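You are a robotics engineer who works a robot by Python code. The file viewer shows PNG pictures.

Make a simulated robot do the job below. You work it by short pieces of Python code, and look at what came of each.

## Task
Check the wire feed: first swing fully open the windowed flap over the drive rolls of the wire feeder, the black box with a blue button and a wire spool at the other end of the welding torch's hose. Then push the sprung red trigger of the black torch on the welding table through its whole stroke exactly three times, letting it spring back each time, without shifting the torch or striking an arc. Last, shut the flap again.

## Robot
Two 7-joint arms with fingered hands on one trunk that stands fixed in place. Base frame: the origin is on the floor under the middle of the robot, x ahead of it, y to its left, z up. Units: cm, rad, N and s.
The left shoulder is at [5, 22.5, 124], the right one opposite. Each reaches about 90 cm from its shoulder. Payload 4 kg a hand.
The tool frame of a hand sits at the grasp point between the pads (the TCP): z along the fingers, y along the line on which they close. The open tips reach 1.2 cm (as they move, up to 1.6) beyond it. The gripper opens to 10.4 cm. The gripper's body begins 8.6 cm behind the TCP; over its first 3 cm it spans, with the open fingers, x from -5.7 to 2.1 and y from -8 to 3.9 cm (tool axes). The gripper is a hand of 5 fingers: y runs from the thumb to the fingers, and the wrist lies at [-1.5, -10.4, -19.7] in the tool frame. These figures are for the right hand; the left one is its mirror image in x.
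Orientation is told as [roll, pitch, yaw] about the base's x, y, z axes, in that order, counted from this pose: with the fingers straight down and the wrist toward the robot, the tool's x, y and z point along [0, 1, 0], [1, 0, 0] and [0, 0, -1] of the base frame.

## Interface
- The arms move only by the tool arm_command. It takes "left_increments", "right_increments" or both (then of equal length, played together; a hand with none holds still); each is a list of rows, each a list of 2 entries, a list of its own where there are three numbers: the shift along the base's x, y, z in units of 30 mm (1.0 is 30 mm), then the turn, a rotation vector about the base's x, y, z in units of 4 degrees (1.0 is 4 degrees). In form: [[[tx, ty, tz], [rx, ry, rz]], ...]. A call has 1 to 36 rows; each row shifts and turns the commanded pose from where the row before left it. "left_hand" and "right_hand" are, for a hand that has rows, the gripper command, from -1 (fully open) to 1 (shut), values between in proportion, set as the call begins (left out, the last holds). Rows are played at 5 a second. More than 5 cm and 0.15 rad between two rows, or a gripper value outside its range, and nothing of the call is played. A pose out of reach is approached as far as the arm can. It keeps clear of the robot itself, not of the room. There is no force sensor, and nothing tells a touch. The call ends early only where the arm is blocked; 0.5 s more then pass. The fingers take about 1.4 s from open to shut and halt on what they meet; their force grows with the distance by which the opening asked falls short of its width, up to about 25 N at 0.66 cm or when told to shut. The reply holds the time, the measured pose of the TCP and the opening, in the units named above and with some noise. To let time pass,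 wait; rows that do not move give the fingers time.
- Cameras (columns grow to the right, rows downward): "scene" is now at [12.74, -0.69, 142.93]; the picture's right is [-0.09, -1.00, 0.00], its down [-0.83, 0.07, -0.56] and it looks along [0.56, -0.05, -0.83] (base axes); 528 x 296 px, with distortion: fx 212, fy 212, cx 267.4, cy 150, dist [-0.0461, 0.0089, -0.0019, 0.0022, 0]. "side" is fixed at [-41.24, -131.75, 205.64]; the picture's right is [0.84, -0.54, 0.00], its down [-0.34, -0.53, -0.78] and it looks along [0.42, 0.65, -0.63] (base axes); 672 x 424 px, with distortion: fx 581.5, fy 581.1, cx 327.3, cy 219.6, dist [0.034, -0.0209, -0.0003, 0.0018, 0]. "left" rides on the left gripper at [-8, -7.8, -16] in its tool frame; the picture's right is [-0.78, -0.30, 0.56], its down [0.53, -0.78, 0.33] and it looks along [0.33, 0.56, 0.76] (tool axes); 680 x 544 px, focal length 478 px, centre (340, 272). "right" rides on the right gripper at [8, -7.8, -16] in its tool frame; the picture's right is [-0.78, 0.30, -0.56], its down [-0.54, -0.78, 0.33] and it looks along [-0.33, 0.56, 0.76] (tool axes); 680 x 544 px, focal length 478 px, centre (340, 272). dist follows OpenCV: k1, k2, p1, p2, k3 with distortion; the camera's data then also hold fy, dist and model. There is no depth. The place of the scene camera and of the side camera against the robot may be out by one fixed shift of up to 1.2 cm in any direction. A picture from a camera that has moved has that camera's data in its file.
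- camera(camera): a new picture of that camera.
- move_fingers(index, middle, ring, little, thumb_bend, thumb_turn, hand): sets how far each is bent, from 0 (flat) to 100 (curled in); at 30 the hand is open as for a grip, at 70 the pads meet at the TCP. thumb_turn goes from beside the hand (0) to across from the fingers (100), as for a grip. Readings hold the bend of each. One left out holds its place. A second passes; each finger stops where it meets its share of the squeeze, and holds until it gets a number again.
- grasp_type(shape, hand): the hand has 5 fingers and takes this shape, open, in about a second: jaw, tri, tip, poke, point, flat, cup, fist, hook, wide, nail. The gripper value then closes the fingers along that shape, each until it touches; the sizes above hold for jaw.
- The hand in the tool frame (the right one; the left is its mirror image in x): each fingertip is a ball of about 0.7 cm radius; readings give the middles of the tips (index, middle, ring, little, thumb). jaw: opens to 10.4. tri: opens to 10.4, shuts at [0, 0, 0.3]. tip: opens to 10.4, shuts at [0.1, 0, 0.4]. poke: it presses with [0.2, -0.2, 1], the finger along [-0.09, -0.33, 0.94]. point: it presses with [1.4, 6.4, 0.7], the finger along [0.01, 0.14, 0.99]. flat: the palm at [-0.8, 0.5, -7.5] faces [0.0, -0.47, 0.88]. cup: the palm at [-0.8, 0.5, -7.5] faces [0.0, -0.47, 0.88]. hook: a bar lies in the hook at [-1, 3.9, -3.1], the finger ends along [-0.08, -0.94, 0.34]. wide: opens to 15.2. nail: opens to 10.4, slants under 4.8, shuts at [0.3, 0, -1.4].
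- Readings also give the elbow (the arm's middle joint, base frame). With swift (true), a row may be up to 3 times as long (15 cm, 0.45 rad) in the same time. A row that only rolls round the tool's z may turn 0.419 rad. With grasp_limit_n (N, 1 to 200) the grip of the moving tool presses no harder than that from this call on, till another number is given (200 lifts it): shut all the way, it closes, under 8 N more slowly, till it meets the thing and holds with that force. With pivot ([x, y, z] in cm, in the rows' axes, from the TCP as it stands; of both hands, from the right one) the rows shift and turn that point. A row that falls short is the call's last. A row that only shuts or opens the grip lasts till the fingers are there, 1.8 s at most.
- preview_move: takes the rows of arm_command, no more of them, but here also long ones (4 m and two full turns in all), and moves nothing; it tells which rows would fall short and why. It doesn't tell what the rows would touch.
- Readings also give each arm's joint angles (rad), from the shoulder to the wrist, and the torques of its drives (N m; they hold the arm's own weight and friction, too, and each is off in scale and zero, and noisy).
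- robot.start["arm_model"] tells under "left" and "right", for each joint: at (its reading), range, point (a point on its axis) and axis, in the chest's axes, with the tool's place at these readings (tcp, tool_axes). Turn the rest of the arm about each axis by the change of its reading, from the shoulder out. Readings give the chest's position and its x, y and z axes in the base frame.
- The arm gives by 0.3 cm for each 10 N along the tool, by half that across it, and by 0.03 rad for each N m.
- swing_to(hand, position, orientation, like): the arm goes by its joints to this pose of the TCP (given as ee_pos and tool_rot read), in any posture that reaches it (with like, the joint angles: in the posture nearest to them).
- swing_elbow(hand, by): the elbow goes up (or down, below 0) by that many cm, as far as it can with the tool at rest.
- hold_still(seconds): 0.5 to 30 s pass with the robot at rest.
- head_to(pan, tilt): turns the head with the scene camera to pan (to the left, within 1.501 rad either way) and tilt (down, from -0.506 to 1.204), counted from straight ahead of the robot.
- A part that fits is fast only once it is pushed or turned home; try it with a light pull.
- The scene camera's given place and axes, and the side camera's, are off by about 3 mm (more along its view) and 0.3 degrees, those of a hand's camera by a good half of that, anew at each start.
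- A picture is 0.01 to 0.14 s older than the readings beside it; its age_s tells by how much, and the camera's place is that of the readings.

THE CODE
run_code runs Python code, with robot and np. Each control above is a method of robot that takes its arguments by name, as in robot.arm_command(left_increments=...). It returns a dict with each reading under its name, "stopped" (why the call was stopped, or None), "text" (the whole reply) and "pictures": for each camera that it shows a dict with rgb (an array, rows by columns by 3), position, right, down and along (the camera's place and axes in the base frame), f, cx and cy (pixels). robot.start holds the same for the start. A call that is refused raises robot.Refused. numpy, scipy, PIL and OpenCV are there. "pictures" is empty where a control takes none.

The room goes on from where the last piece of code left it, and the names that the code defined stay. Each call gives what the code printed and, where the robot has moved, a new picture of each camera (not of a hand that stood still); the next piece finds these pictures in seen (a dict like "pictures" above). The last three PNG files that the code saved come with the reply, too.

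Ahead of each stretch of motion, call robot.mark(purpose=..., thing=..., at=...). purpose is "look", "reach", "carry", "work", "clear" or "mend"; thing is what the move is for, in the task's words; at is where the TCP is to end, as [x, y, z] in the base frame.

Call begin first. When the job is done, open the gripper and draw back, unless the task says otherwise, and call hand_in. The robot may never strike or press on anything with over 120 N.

Request:
begin()

```text
The code runs in /workdir/runs/start0.
clock: 0.0
left_ee_pos: [43.34, 28.12, 116.0]
left_tool_rot: [-0.001, -0.001, 0.091]
left_finger_gap: 10.37
left_shape: jaw
left_bend: [30.0, 30.0, 30.0, 30.0, 30.0, 97.0]
left_fingertips: [[-0.61, 5.78, 0.39], [1.07, 5.88, 0.43], [2.8, 6.01, 0.0], [4.35, 5.68, -1.91], [0.0, -5.86, 0.21]]
left_joint angles: [-0.297, 2.007, 0.571, 2.321, 1.447, -1.145, 1.166]
left_joint torques: [8.48, 9.86, 5.98, -3.09, -0.69, 0.38, 0.03]
left_elbow: [11.05, 53.98, 138.73]
right_ee_pos: [61.44, -17.65, 123.07]
right_tool_rot: [0.0, 0.001, 0.089]
right_finger_gap: 10.35
right_shape: jaw
right_bend: [30.0, 30.0, 30.0, 30.0, 30.0, 97.0]
right_fingertips: [[0.64, 5.82, 0.38], [-1.13, 5.91, 0.5], [-2.84, 5.93, 0.04], [-4.32, 5.72, -1.92], [-0.03, -5.99, 0.19]]
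right_joint angles: [1.71, 0.698, -1.216, 1.616, 1.229, -1.559, 0.773]
right_joint torques: [17.73, -3.15, 7.09, -0.13, -0.57, 0.62, -0.18]
right_elbow: [32.64, -43.36, 128.45]
chest position: [0.04, 0.08, 124.07]
chest axes: [[1.0, 0.0, 0.0], [0.0, 1.0, 0.0], [0.0, 0.0, 1.0]]
head pan, tilt: [-0.089, 0.979]
at 0 s; pictures: scene, right, left, side
```

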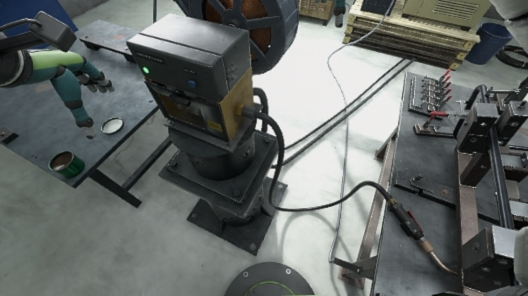

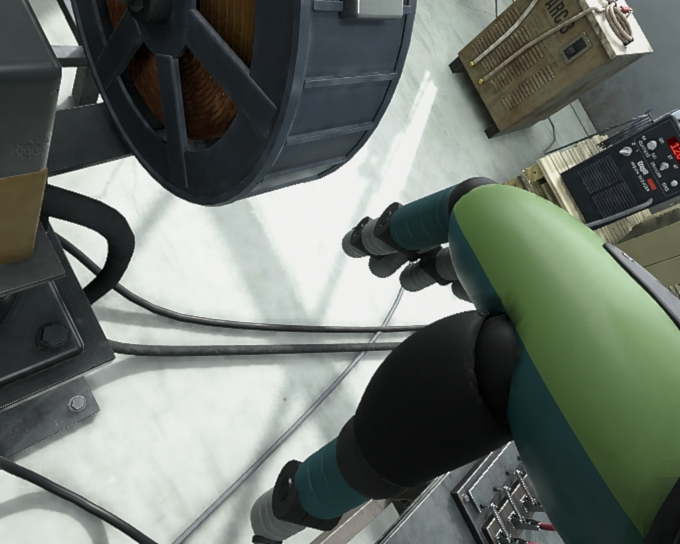

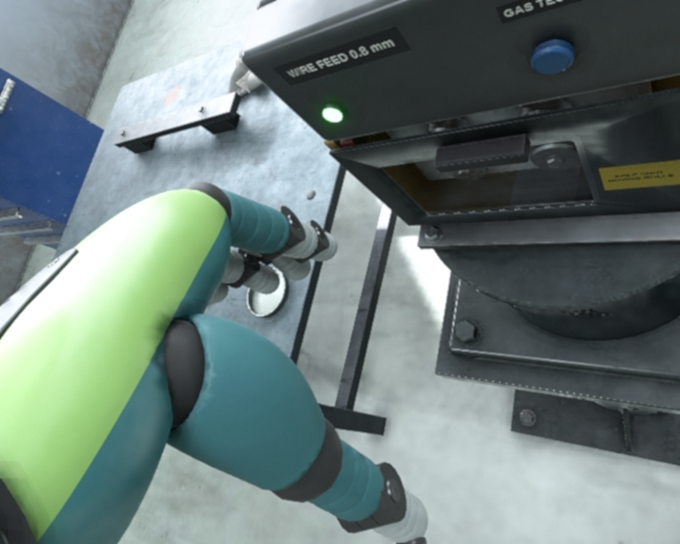

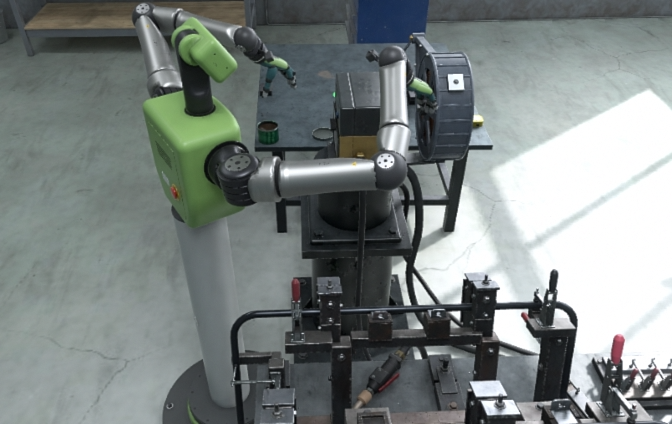

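```python
from PIL import Image
import cv2, json
S=robot.start
print(S.keys())
for k,p in S['pictures'].items():
    print(k,{a:(b if a!='rgb' else b.shape) for a,b in p.items()})
print(S['arm_model'])
def crop(p,box,s,name):
    im=Image.fromarray(p['rgb'] if isinstance(p,dict) else p).crop(box)
    im=im.resize((int(im.width*s),int(im.height*s)),Image.LANCZOS); im.save(name)
P0=S['pictures']
crop(P0['scene'],(110,0,310,200),5,'a.png')
crop(P0['scene'],(330,140,528,296),6,'b.png')
crop(P0['left'],(300,60,680,280),3.5,'c.png')
```

```text
dict_keys(['stopped', 'text', 'clock', 'left_ee_pos', 'left_tool_rot', 'left_finger_gap', 'left_shape', 'left_bend', 'left_fingertips', 'left_joint angles', 'left_joint torques', 'left_elbow', 'right_ee_pos', 'right_tool_rot', 'right_finger_gap', 'right_shape', 'right_bend', 'right_fingertips', 'right_joint angles', 'right_joint torques', 'right_elbow', 'chest position', 'chest axes', 'head pan, tilt', 'pictures', 'arm_model'])
scene {'position': array([ 12.74,  -0.69, 142.93]), 'right': array([-0.0893, -0.996 ,  0.    ]), 'down': array([-0.8264,  0.0741, -0.5582]), 'along': array([ 0.556 , -0.0499, -0.8297]), 'f': 212.0, 'cx': 267.4, 'cy': 150.0, 'fy': 212.0, 'dist': array([-0.0461,  0.0089, -0.0019,  0.0022,  0.    ]), 'model': 'radial', 'age_s': 0.08, 'rgb': (296, 528, 3)}
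right {'position': array([ 52.96, -10.34, 139.03]), 'right': array([ 0.3645, -0.7462,  0.557 ]), 'down': array([-0.7258, -0.6025, -0.332 ]), 'along': array([ 0.5834, -0.2832, -0.7612]), 'f': 477.6, 'cx': 340.0, 'cy': 272.0, 'age_s': 0.097, 'rgb': (544, 680, 3)}
left {'position': array([ 36.36,  19.43, 131.99]), 'right': array([-0.2247, -0.8005, -0.5557]), 'down': array([-0.8222,  0.4618, -0.3327]), 'along': array([ 0.5229,  0.3821, -0.762 ]), 'f': 477.6, 'cx': 340.0, 'cy': 272.0, 'age_s': 0.069, 'rgb': (544, 680, 3)}
side {'position': array([ -41.24, -131.75,  205.64]), 'right': array([ 0.8393, -0.5437,  0.    ]), 'down': array([-0.3418, -0.5277, -0.7777]), 'along': array([ 0.4228,  0.6527, -0.6287]), 'f': 581.5, 'cx': 327.3, 'cy': 219.6, 'fy': 581.1, 'dist': array([ 0.034 , -0.0209, -0.0003,  0.0018,  0.    ]), 'model': 'radial', 'age_s': 0.08, 'rgb': (424, 672, 3)}
{'left': {'at': [-0.29688, 2.0073, 0.5709, 2.32216, 1.44688, -1.14563, 1.16658], 'range': [[-1.15192, 2.96706], [-0.40143, 2.56563], [-2.56563, 2.56563], [0.03491, 2.51327], [-2.86234, 2.86234], [-2.00713, 2.00713], [-3.00197, 3.00197]], 'point': [[5.0, 15.5, 0.0], [5.0, 22.5, 0.0], [6.3, 32.02, 4.24], [11.22, 53.76, 14.59], [19.12, 46.48, 14.29], [32.77, 28.85, 11.74], [36.07, 29.15, 7.35]], 'axis': [[0.0, -1.0, 0.0], [0.9563, 0.0, -0.2925], [-0.1237, -0.9063, -0.4042], [0.2937, 0.3557, -0.8873], [-0.6083, 0.7856, 0.1135], [-0.6954, -0.4585, -0.5534], [-0.5995, -0.0545, 0.7985]], 'slides': [False, False, False, False, False, False, False], 'tcp': [43.31, 28.3, -7.98], 'tool_axes': [[-0.0908, 0.9959, -0.0002], [0.9959, 0.0908, 0.0002], [0.0002, -0.0002, -1.0]]}, 'right': {'at': [1.70972, 0.69813, -1.21702, 1.61652, 1.22784, -1.55875, 0.77301], 'range': [[-1.15192, 2.96706], [-0.40143, 2.56563], [-2.56563, 2.56563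], [0.03491, 2.51327], [-2.86234, 2.86234], [-2.00713, 2.00713], [-3.00197, 3.00197]], 'point': [[5.0, -15.5, 0.0], [5.0, -22.5, 0.0], [12.97, -29.25, 1.11], [32.65, -43.56, 4.56], [39.65, -36.89, 9.26], [51.18, -20.12, 18.72], [54.48, -19.82, 14.32]], 'axis': [[0.0, -1.0, 0.0], [0.1384, 0.0, -0.9904], [0.7587, -0.6428, 0.106], [-0.3504, -0.2654, 0.8982], [0.5139, 0.7473, 0.4212], [0.6196, -0.663, 0.4202], [0.5994, 0.054, -0.7986]], 'slides': [False, False, False, False, False, False, False], 'tcp': [61.45, -17.69, -1.01], 'tool_axes': [[-0.0897, 0.996, 0.0001], [0.996, 0.0897, 0.0], [0.0, 0.0001, -1.0]]}}
at 0 s; pictures: a.png, b.png, c.png
```

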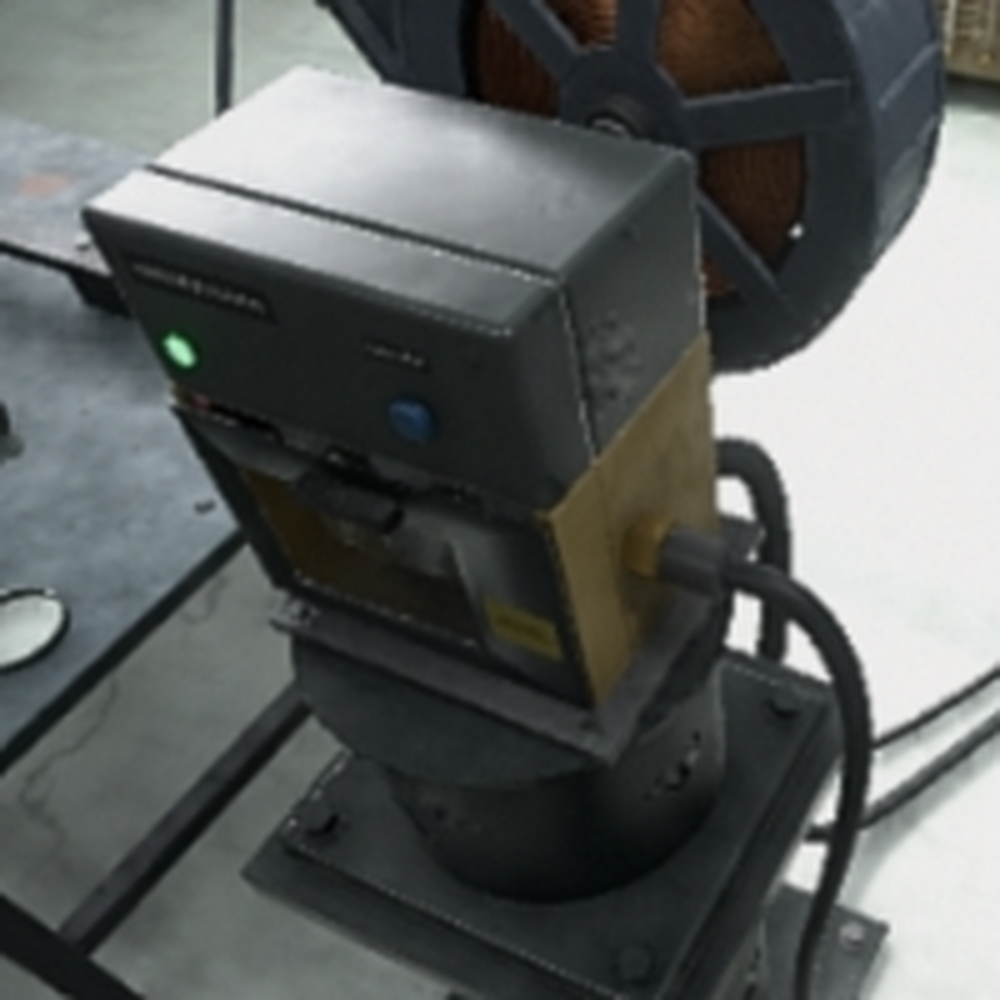

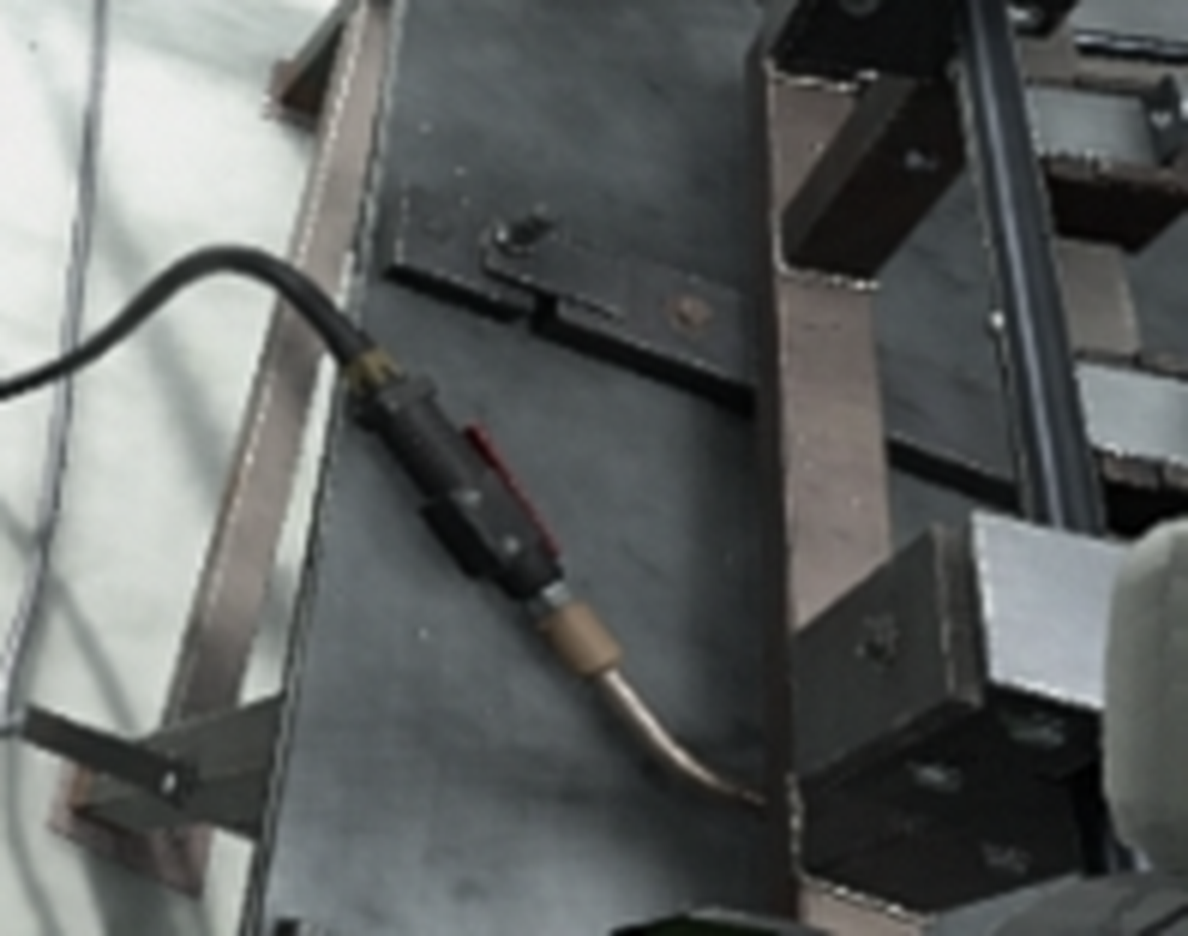

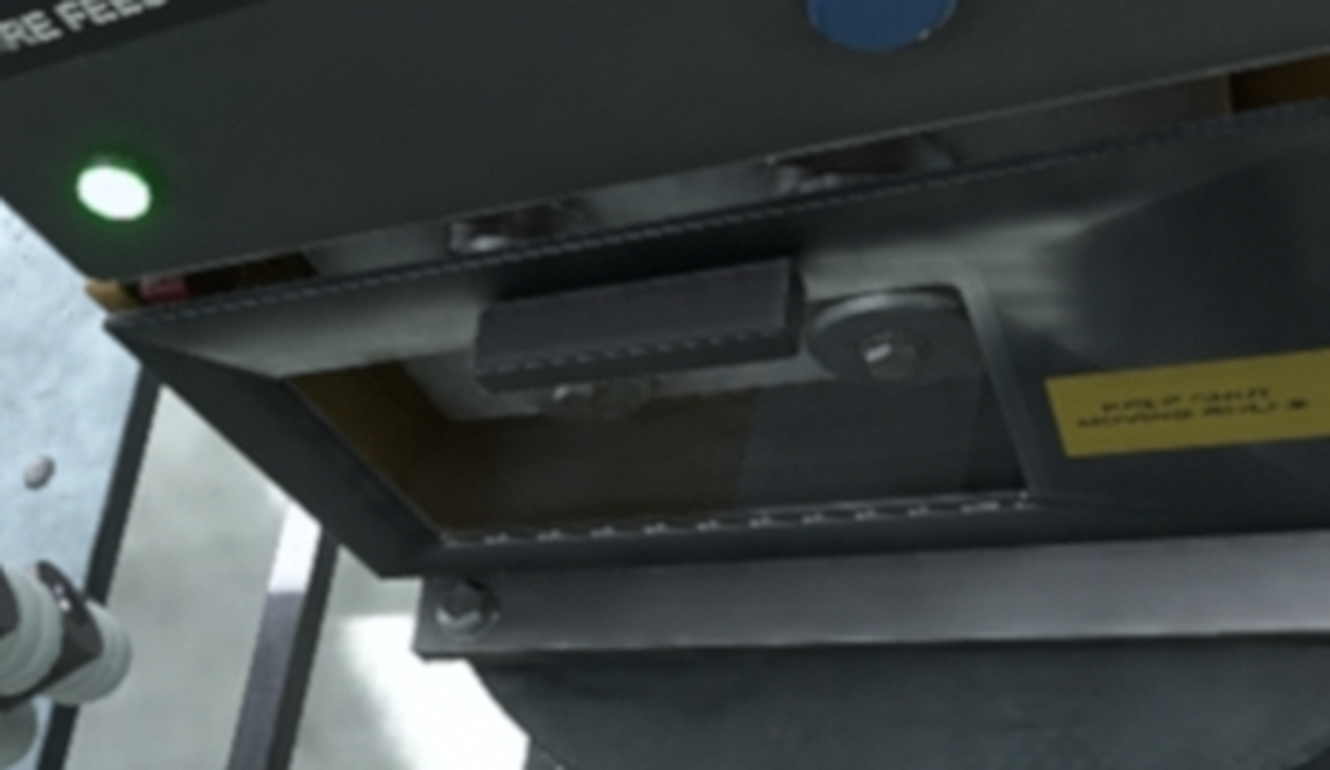

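```python
from scipy.spatial.transform import Rotation as Rot
from PIL import ImageDraw
def Kof(p): return np.array([[p['f'],0,p['cx']],[0,p.get('fy',p['f']),p['cy']],[0,0,1.]])
def Rof(p): return np.array([p['right'],p['down'],p['along']])
def ray(p,uv):
    d=p.get('dist',np.zeros(5))
    x=cv2.undistortPoints(np.array([[uv]],float),Kof(p),np.array(d,float))[0,0]
    v=Rof(p).T@np.array([x[0],x[1],1.]); return np.array(p['position'],float),v/np.linalg.norm(v)
def proj(p,X):
    X=np.atleast_2d(np.array(X,float)); c=(X-p['position'])@Rof(p).T
    uv,_=cv2.projectPoints(c,np.zeros(3),np.zeros(3),Kof(p),np.array(p.get('dist',np.zeros(5)),float))
    return uv[:,0]
def tri(*obs):
    A=np.zeros((3,3));b=np.zeros(3);L=[]
    for p,uv in obs:
        o,v=ray(p,uv);M=np.eye(3)-np.outer(v,v);A+=M;b+=M@o;L.append((o,M))
    X=np.linalg.solve(A,b)
    return X.round(2),[round(float(np.linalg.norm(M@(X-o))),2) for o,M in L]
def onz(p,uv,z):
    o,v=ray(p,uv);return o+v*(z-o[2])/v[2]
def onplane(p,uv,p0,n):
    o,v=ray(p,uv);return o+v*(np.dot(np.array(p0)-o,n))/np.dot(v,n)
def avg(cam,n=8):
    ps=[robot.camera(camera=cam)['pictures'][cam] for i in range(n)]
    q=dict(ps[-1]);q['rgb']=np.mean([p['rgb'].astype(float) for p in ps],0).round().astype(np.uint8)
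    for k in ['position','right','down','along']: q[k]=np.mean([p[k] for p in ps],0)
    return q
def gcrop(p,box,s,name,gamma=0.7,step=10,pts=None,grid=True):
    a=(255*(p['rgb']/255.)**gamma).astype(np.uint8)
    im=Image.fromarray(a).crop(box); im=im.resize((int(im.width*s),int(im.height*s)),Image.BICUBIC)
    d=ImageDraw.Draw(im)
    if grid:
      for u in range((box[0]//step+1)*step,box[2],step):
        x=(u-box[0]+.5)*s; d.line([x,0,x,8],fill=(255,255,0)); d.text((x+2,8),str(u),fill=(255,255,0))
      for v in range((box[1]//step+1)*step,box[3],step):
        y=(v-box[1]+.5)*s; d.line([0,y,8,y],fill=(255,255,0)); d.text((10,y-5),str(v),fill=(255,255,0))
    if pts is not None:
        for (u,v) in pts:
            x=(u-box[0]+.5)*s;y=(v-box[1]+.5)*s; d.ellipse([x-3,y-3,x+3,y+3],outline=(255,0,255))
    im.save(name)
A0={c:avg(c) for c in ['scene','left','side','right']}
print(robot.camera(camera='scene')['text'])
gcrop(A0['scene'],(130,40,270,170),8,'a.png')
gcrop(A0['left'],(320,40,680,270),4,'b.png',step=20)
gcrop(A0['side'],(290,50,490,260),5,'c.png')
```

```text
taken
at 0 s; pictures: a.png, b.png, c.png
```

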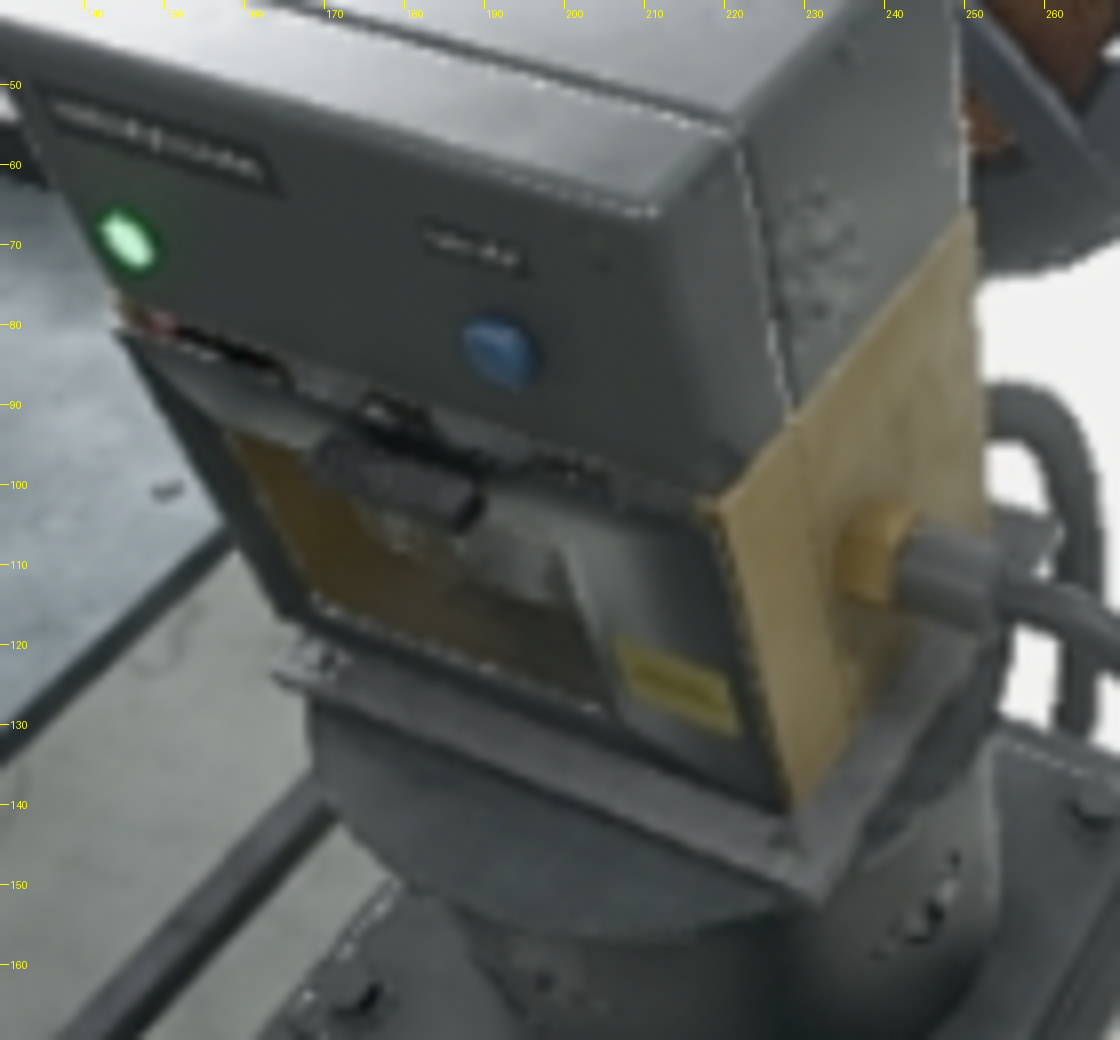

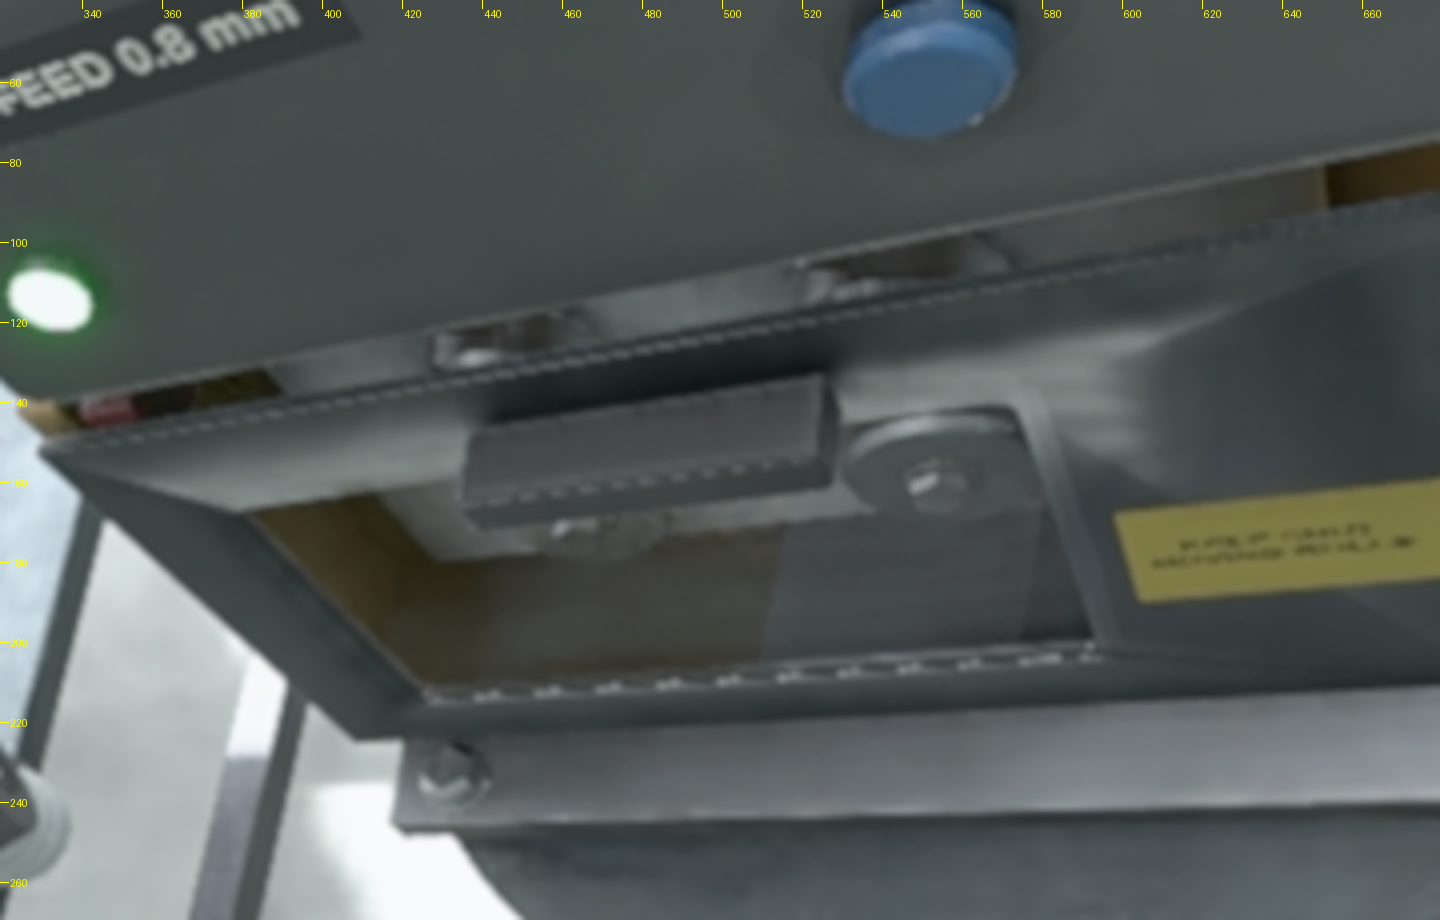

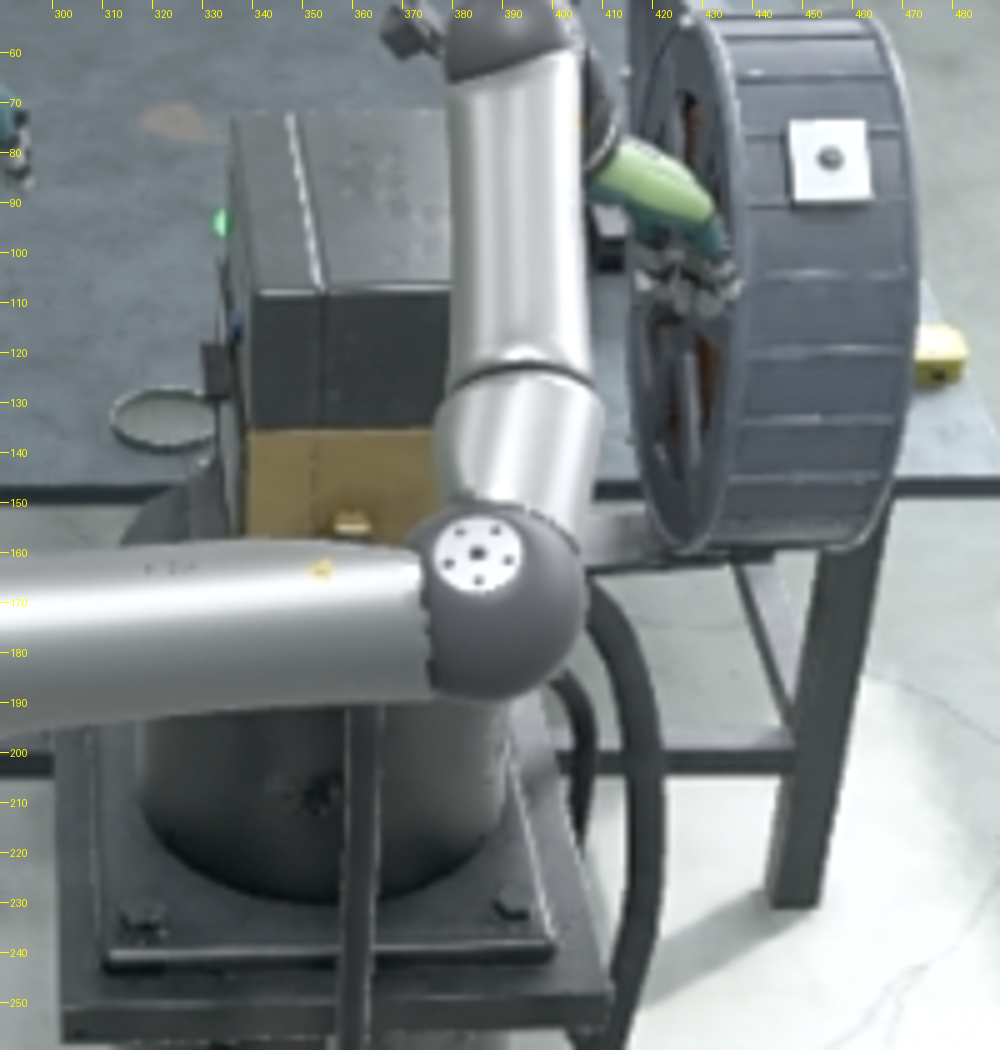

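```python
sc=lambda x,y:(A0['scene'],(130+x/8-.5,40+y/8-.5))
lf=lambda x,y:(A0['left'],(320+x/4-.5,40+y/4-.5))
sd=lambda x,y:(A0['side'],(290+x/5-.5,50+y/5-.5))
print('green',tri(sc(127,241),lf(50,300)),tri(sc(127,241),lf(50,300),sd(221,222)),tri(lf(50,300),sd(221,222)))
print('blue',tri(sc(497,356),lf(927,88)),tri(sc(497,356),lf(927,88),sd(234,324)))
print('flap TL',tri(sc(116,331),lf(40,452)))
print('flap BL',tri(sc(281,617),lf(355,740)))
print('win TL',tri(sc(224,426),lf(245,512)))
print('win BR',tri(sc(612,718),lf(1100,650)))
print('win TR',tri(sc(563,545),lf(1020,400)))
print('label TL',tri(sc(618,637),lf(1114,513)))
print('label BL',tri(sc(630,695),lf(1140,602)))
print('bolt',tri(sc(318,658),lf(452,775)))
print('plate FL',tri(sc(274,676),lf(393,822)))
print('tab top outer L',tri(sc(309,462),lf(463,507)))
print('tab top outer R',tri(sc(452,512),lf(817,455)))
print('tab top inner R',tri(sc(476,478),lf(823,374)))
print('tab top inner L',tri(sc(333,428),lf(470,432)))
print('tab bot outer R',tri(sc(458,531),lf(828,484)))
print('flap TR',tri(sc(707,517),sd(243,432)))
print('top FR',tri(sc(655,213),sd(252,292)))
print('seam R',tri(sc(735,135),sd(324,290)))
print('yellow seam R',tri(sc(793,423),sd(324,430)))
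```

```text
green (array([ 66.62,  28.73, 107.44]), [0.14, 0.14]) (array([ 65.1 ,  28.13, 108.62]), [0.33, 0.18, 0.15]) (array([ 65.12,  28.2 , 108.78]), [0.03, 0.03])
blue (array([ 58.08,  14.6 , 108.06]), [0.1, 0.1]) (array([ 57.28,  14.6 , 108.87]), [0.35, 0.19, 0.2])
flap TL (array([ 69.18,  32.28, 101.96]), [0.18, 0.18])
flap BL (array([68.63, 31.98, 86.37]), [0.05, 0.05])
win TL (array([67.2 , 29.12, 98.61]), [0.12, 0.12])
win BR (array([57.64, 14.95, 90.68]), [0.17, 0.17])
win TR (array([58.31, 14.71, 99.52]), [0.12, 0.12])
label TL (array([58.1 , 13.81, 94.77]), [0.11, 0.11])
label BL (array([57.57, 13.95, 92.  ]), [0.11, 0.11])
bolt (array([65.7 , 29.68, 86.62]), [0.07, 0.07])
plate FL (array([65.99, 32.12, 85.43]), [0.14, 0.14])
tab top outer L (array([ 62.23,  24.15, 100.65]), [0.01, 0.01])
tab top outer R (array([ 58.16,  18.07, 101.52]), [0.06, 0.06])
tab top inner R (array([ 59.42,  17.3 , 101.85]), [0.04, 0.04])
tab top inner L (array([ 63.46,  23.32, 101.1 ]), [0.0, 0.0])
tab bot outer R (array([ 58.11,  18.13, 100.66]), [0.05, 0.05])
flap TR (array([ 53.76,   8.41, 104.72]), [0.15, 0.15])
top FR (array([ 53.96,   7.78, 115.48]), [0.04, 0.04])
seam R (array([ 58.28,   5.89, 115.08]), [0.16, 0.16])
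yellow seam R (array([ 58.48,   5.8 , 104.49]), [0.3, 0.3])
at 0 s; pictures: none, as the robot has not moved
```

```python
R0=np.array([[0,1,0],[1,0,0],[0,0,-1.]]).T
def Rtool(rpy): return Rot.from_euler('xyz',rpy).as_matrix()@R0
def rpy_of(R): return Rot.from_matrix(R@R0.T).as_euler('xyz')
def tips(S,h): return np.array(S[h+'_ee_pos'])+np.array(S[h+'_fingertips'])@Rtool(S[h+'_tool_rot']).T
tl=tips(S,'left');tr=tips(S,'right');print(tl,tr)
gcrop(A0['scene'],(50,50,130,150),10,'a.png',pts=proj(A0['scene'],tl))
gcrop(A0['side'],(240,40,320,110),12,'b.png',pts=proj(A0['side'],tl))
gcrop(A0['side'],(330,120,450,200),9,'c.png',pts=proj(A0['side'],[S['right_elbow']]))
# yaw from left camera
for a,b in [(lf(40,452),lf(1436,196)),(lf(355,740),lf(1436,686)),(lf(393,822),lf(1436,803)),(lf(470,432),lf(823,374)),(lf(25,402),lf(1436,137))]:
    d=onz(*a,100)-onz(*b,100);print(np.degrees(np.arctan2(d[0],d[1])))
```

```text
[[ 49.15193815  28.03742536 115.61639039]
 [ 49.09890047  29.71952468 115.57481043]
 [ 49.07068421  31.45456867 116.00321   ]
 [ 48.59912033  32.96989466 117.91132809]
 [ 37.50447772  27.5872859  115.78414021]] [[ 67.17969887 -16.49527063 122.68418019]
 [ 67.42654521 -18.25027641 122.56409025]
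 [ 67.59891339 -19.95168989 123.02407002]
 [ 67.52324306 -21.44432333 124.98427904]
 [ 55.47618795 -18.21230437 122.88599009]]
29.42972204729048
30.20286772070835
30.360952275354766
29.39743437566424
30.311750034218235
at 0 s; pictures: a.png, b.png, c.png
```

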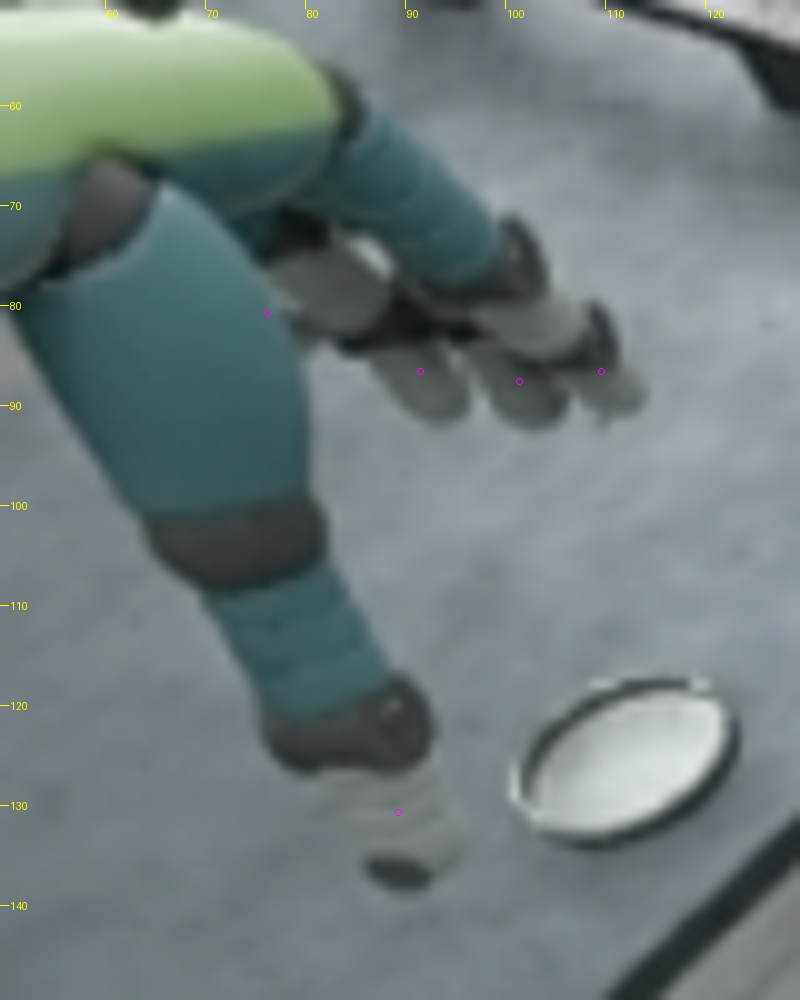

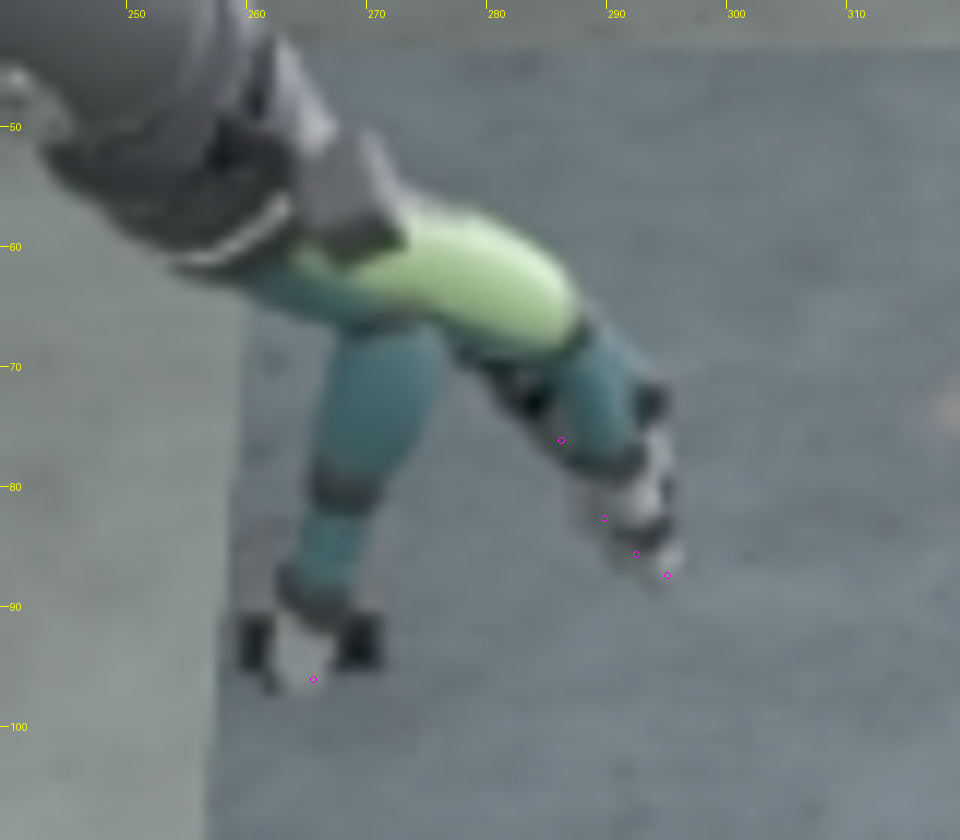

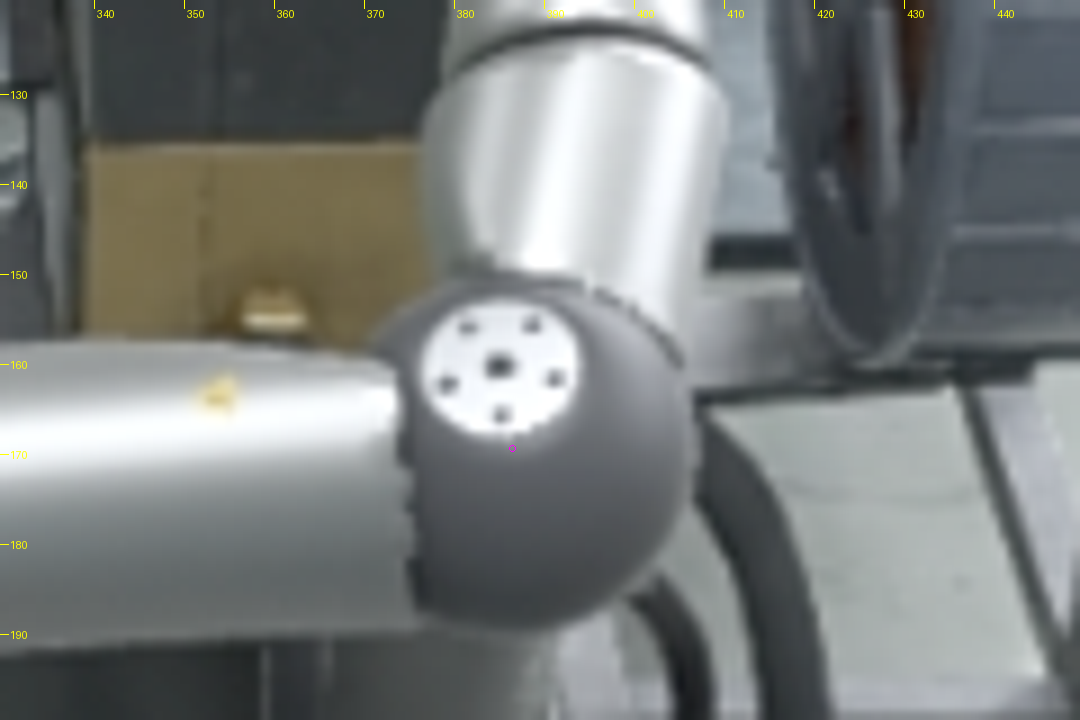

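```python
from scipy.optimize import least_squares
def adj(p,dt,dr):
    q=dict(p);R=Rot.from_rotvec(dr).as_matrix()
    q['position']=np.array(p['position'])+dt
    for k in['right','down','along']:q[k]=R@np.array(p[k])
    return q
scp=lambda x,y:('scene',(130+x/8-.5,40+y/8-.5))
lfp=lambda x,y:('left',(320+x/4-.5,40+y/4-.5))
sdp=lambda x,y:('side',(290+x/5-.5,50+y/5-.5))
OB={'green':[scp(127,241),lfp(50,300),sdp(221,222)],
'blue':[scp(497,356),lfp(927,88),sdp(234,324)],
'fTL':[scp(116,331),lfp(40,452)],'fBL':[scp(281,617),lfp(355,740)],
'wTL':[scp(224,426),lfp(245,512)],'wBR':[scp(612,718),lfp(1100,650)],'wTR':[scp(563,545),lfp(1020,400)],
'lTL':[scp(618,637),lfp(1114,513)],'lBL':[scp(630,695),lfp(1140,602)],
'bolt':[scp(318,658),lfp(452,775)],'pFL':[scp(274,676),lfp(393,822)],
'toL':[scp(309,462),lfp(463,507),sdp(201,345)],'toR':[scp(452,512),lfp(817,455),sdp(204,388)],
'tiR':[scp(476,478),lfp(823,374)],'tiL':[scp(333,428),lfp(470,432)],'boR':[scp(458,531),lfp(828,484),sdp(205,400)],
'fTR':[scp(703,519),sdp(241,433)],'fBR':[scp(786,812)],'topFR':[scp(655,213),sdp(252,292)],'seamR':[scp(735,135),sdp(324,290)],'yseam':[scp(793,423),sdp(324,430)],
'yFR':[scp(722,500),sdp(248,430)],'pFR':[scp(812,895)],
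'topFL':[('scene',(110+83/5-.5,212/5-.5)),('left',(241,52)),sdp(231,116)]}
names=list(OB)
known=[('scene',(50+618/10-.5,50+392/10-.5),tl[0]),('scene',(50+535/10-.5,50+400/10-.5),tl[1]),('scene',(50+438/10-.5,50+395/10-.5),tl[2]),
('side',(240+302/12-.5,40+668/12-.5),tl[4]),('side',(240+660/12-.5,40+565/12-.5),tl[0])]
def unpack(x):
    C={'scene':adj(A0['scene'],x[0:3]+x[3:6],x[6:9]),'side':adj(A0['side'],x[0:3]+x[9:12],x[12:15]),'left':adj(A0['left'],x[15:18],x[18:21])}
    return C,x[21],{n:x[22+3*i:25+3*i] for i,n in enumerate(names)}
def res(x):
    C,yaw,X=unpack(x);r=[x[0:3]/.6,x[3:6]/.25,x[6:9]/.004,x[9:12]/.25,x[12:15]/.004,x[15:18]/.15,x[18:21]/.003]
    for n in names:
        for c,uv in OB[n]: r.append((proj(C[c],X[n])[0]-uv)/{'scene':.6,'left':1,'side':.6}[c])
    for c,uv,P in known: r.append((proj(C[c],P)[0]-uv)/.7)
    U=np.array([np.sin(yaw),np.cos(yaw),0]);N=np.array([-np.cos(yaw),np.sin(yaw),0]);Z=np.array([0,0,1.])
    e=[]
    for a,b in[('fTL','fTR'),('fBL','fBR'),('wTL','wTR'),('toL','toR'),('tiL','tiR'),('pFL','pFR'),('topFL','topFR')]:
        e+= [(X[a]-X[b])@N,(X[a]-X[b])@Z]
    for a,b in[('fTL','fBL'),('fTR','fBR'),('lTL','lBL'),('toR','boR'),('wTR','wBR'),('seamR','yseam')]:
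        e+= [(X[a]-X[b])@U,(X[a]-X[b])@N*.5]
    e+=[(X['toR']-X['tiR'])@Z,(X['toR']-X['tiR'])@U,(X['lTL']-X['fTL'])@N*.5]
    r.append(np.array(e)/.1);r.append([(yaw-np.radians(30.1))/.006])
    return np.concatenate(r)
x0=np.zeros(22+3*len(names));x0[21]=np.radians(30)
for i,n in enumerate(names):
    x0[22+3*i:25+3*i]=tri(*[(A0[c],uv) for c,uv in OB[n]])[0] if len(OB[n])>1 else onz(A0['scene'],OB[n][0][1],88)
sol=least_squares(res,x0);C,yaw,X=unpack(sol.x);print(sol.cost,sol.x[:21].round(3),np.degrees(yaw))
U=np.array([np.sin(yaw),np.cos(yaw),0]);N=np.array([-np.cos(yaw),np.sin(yaw),0]);Z=np.array([0,0,1.])
O=(X['fBL']+X['fBR'])/2;print(O)
for n in names: print(n,X[n].round(2),'u,w,z',np.round([(X[n]-O)@U,(X[n]-O)@N,X[n][2]-O[2]],2))
CAL={'scene':(sol.x[0:3]+sol.x[3:6],sol.x[6:9]),'side':(sol.x[0:3]+sol.x[9:12],sol.x[12:15])}
```

```text
19.681047939463323 [ 0.024  0.025  0.197 -0.016  0.048  0.074  0.003 -0.002 -0.001  0.02
 -0.043 -0.04  -0.002 -0.001 -0.     0.032 -0.069 -0.08  -0.001  0.001
 -0.001] 29.958608013201978
[60.73500227 20.00410787 88.37527841]
green [ 65.29  28.13 108.61] u,w,z [ 9.31  0.12 20.24]
blue [ 57.46  14.61 108.81] u,w,z [-6.31  0.15 20.44]
fTL [ 67.13  31.19 104.01] u,w,z [12.89  0.04 15.63]
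fBL [67.17 31.2  88.38] u,w,z [1.292e+01 1.000e-02 0.000e+00]
wTL [ 65.37  28.31 100.63] u,w,z [ 9.51  0.13 12.26]
wBR [57.38 14.83 91.38] u,w,z [-6.16  0.32  3.01]
wTR [ 57.55  14.71 100.66] u,w,z [-6.17  0.12 12.28]
lTL [57.26 13.86 96.21] u,w,z [-7.06 -0.06  7.83]
lBL [57.17 13.9  92.84] u,w,z [-7.07  0.04  4.47]
bolt [64.43 29.05 88.54] u,w,z [9.69 1.31 0.17]
pFL [64.73 31.4  87.36] u,w,z [11.87  2.22 -1.01]
toL [ 60.8   23.71 102.33] u,w,z [ 3.24  1.79 13.95]
toR [ 57.53  18.   102.39] u,w,z [-3.34  1.77 14.02]
tiR [ 58.96  17.22 102.43] u,w,z [-3.3   0.15 14.06]
tiL [ 62.27  23.   102.42] u,w,z [ 3.36  0.16 14.04]
boR [ 57.51  18.02 101.51] u,w,z [-3.33  1.8  13.13]
fTR [ 54.32   8.85 104.11] u,w,z [-1.287e+01 -1.000e-02  1.573e+01]
fBR [54.3   8.81 88.37] u,w,z [-1.292e+01 -1.000e-02 -0.000e+00]
topFR [ 54.51   7.9  115.52] u,w,z [-13.6   -0.65  27.14]
seamR [ 58.85   6.03 114.97] u,w,z [-13.05  -5.35  26.6 ]
yseam [ 58.93   5.98 104.32] u,w,z [-13.05  -5.44  15.94]
yFR [ 54.41   8.06 105.  ] u,w,z [-13.51  -0.48  16.62]
pFR [51.    7.63 87.34] u,w,z [-15.58   2.26  -1.03]
topFL [ 67.54  30.36 115.58] u,w,z [12.37 -0.72 27.21]
at 0 s; pictures: none, as the robot has not moved
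```

```python
def cal(p,c): return adj(p,*CAL[c])
gcrop(A0['scene'],(370,170,480,296),9,'a.png')
gcrop(A0['side'],(325,325,435,424),10,'b.png')
gcrop(A0['side'],(210,255,672,424),3,'c.png',step=20)
```

```text
at 0 s; pictures: a.png, b.png, c.png
```

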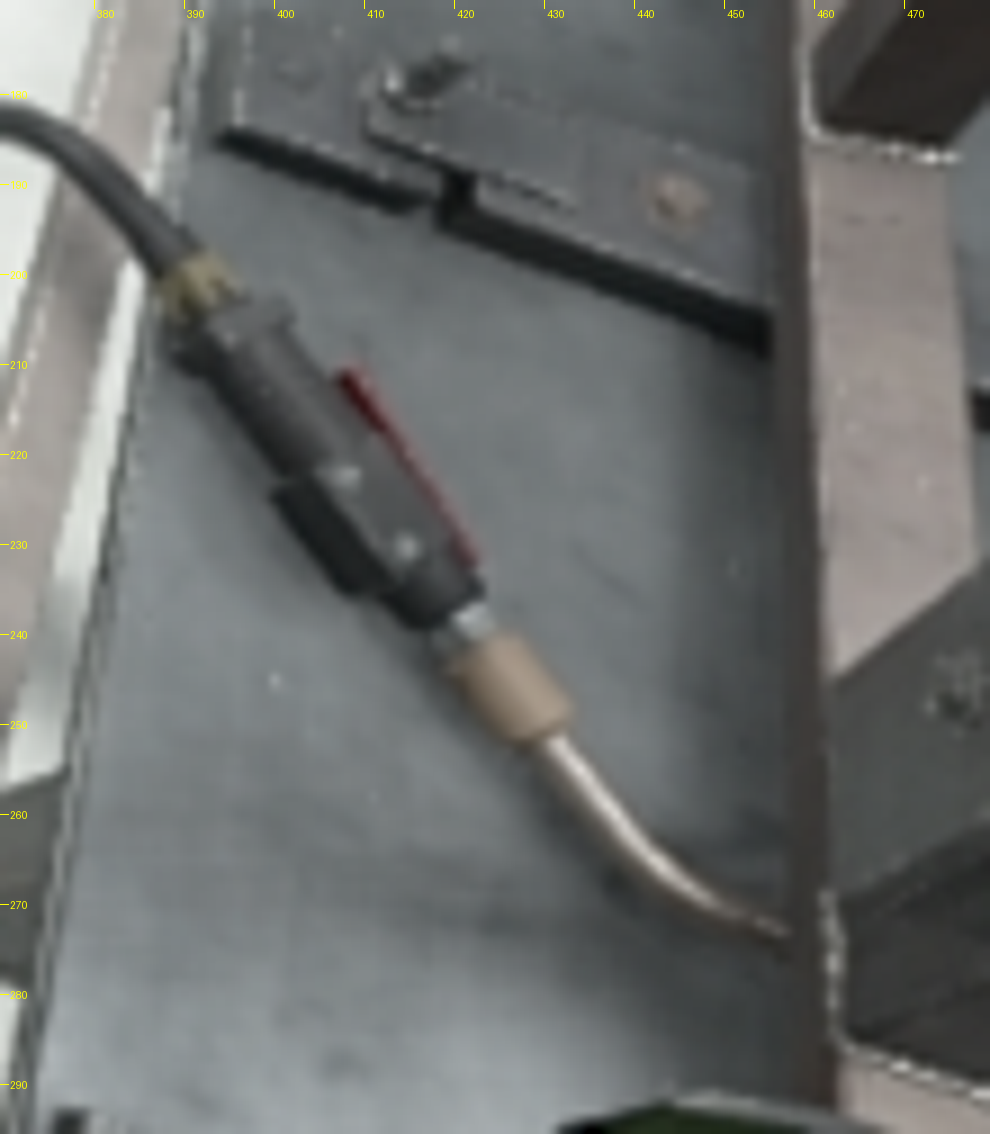

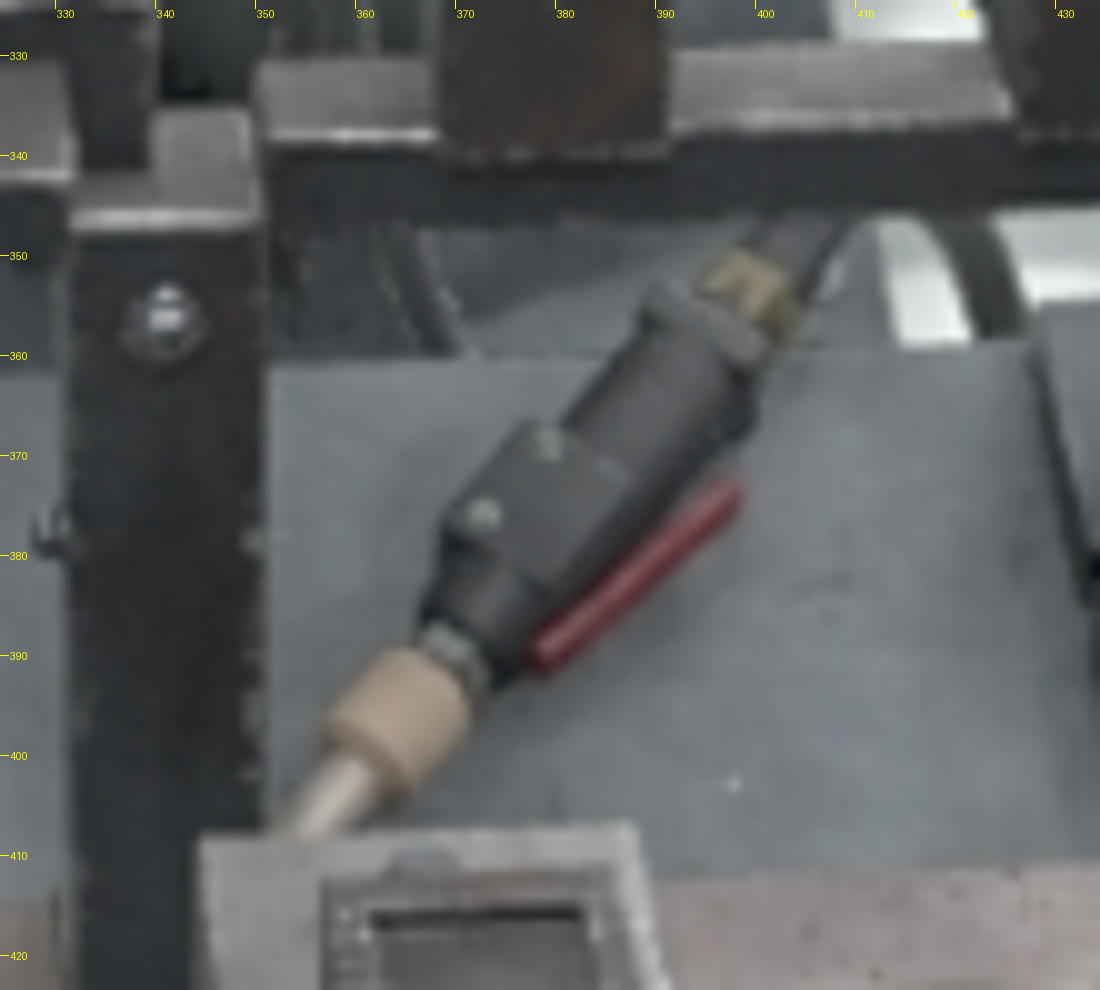

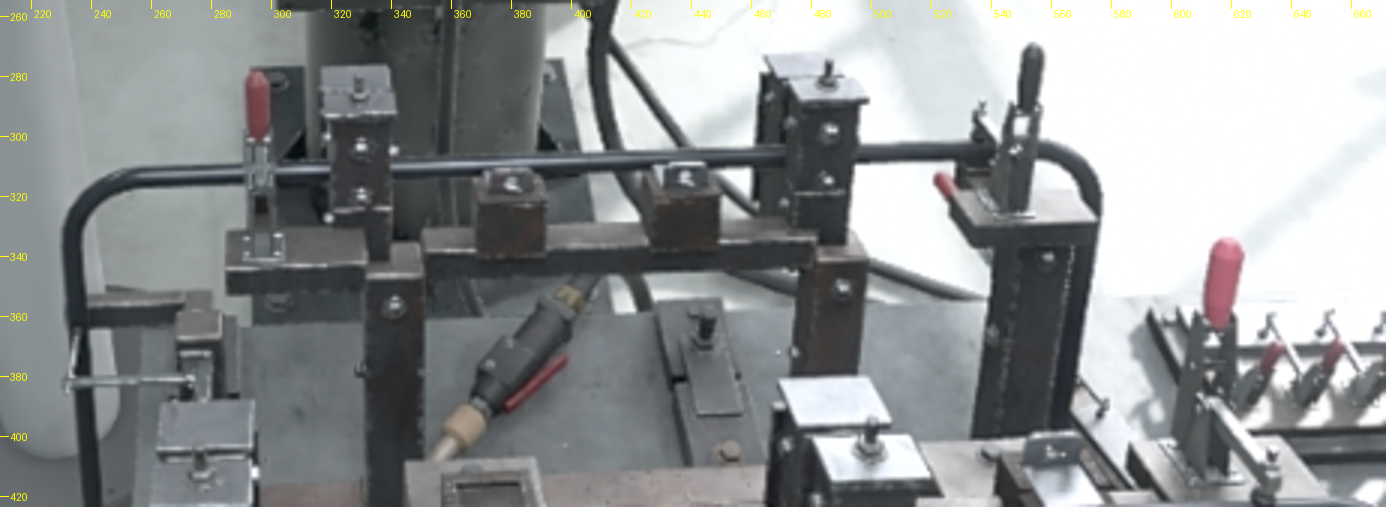

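```python
SC=cal(A0['scene'],'scene');SD=cal(A0['side'],'side')
s2=lambda x,y:(SC,(370+x/9-.5,170+y/9-.5))
d2=lambda x,y:(SD,(325+x/10-.5,325+y/10-.5))
for n,a,b in [('screw1',(345,474),(548,442)),('screw2',(407,547),(482,514)),('trig free top',(355,370),(735,485)),('trig hinge top',(474,565),(533,655)),('brass',(195,290),(752,295)),('collar',(510,690),(398,722)),('nut',(465,625),(450,660))]:
    print(n,tri(s2(*a),d2(*b)))
print('bolt on strap',tri(s2(678,200),(SD,(210+729/3-.5,255+452/3-.5))))
gcrop(A0['scene'],(400,60,528,296),5,'a.png')
```

```text
screw1 (array([ 28.31, -52.86,  65.99]), [0.08, 0.08])
screw2 (array([ 25.2 , -53.92,  66.17]), [0.14, 0.14])
trig free top (array([ 32.71, -56.18,  64.57]), [0.11, 0.11])
trig hinge top (array([ 24.47, -57.54,  64.39]), [0.18, 0.18])
brass (array([ 37.18, -51.01,  64.39]), [0.17, 0.17])
collar (array([ 19.98, -57.04,  64.01]), [0.03, 0.03])
nut (array([ 22.42, -56.28,  64.16]), [0.1, 0.1])
bolt on strap (array([ 38.05, -73.16,  65.88]), [0.15, 0.15])
at 0 s; pictures: a.png
```

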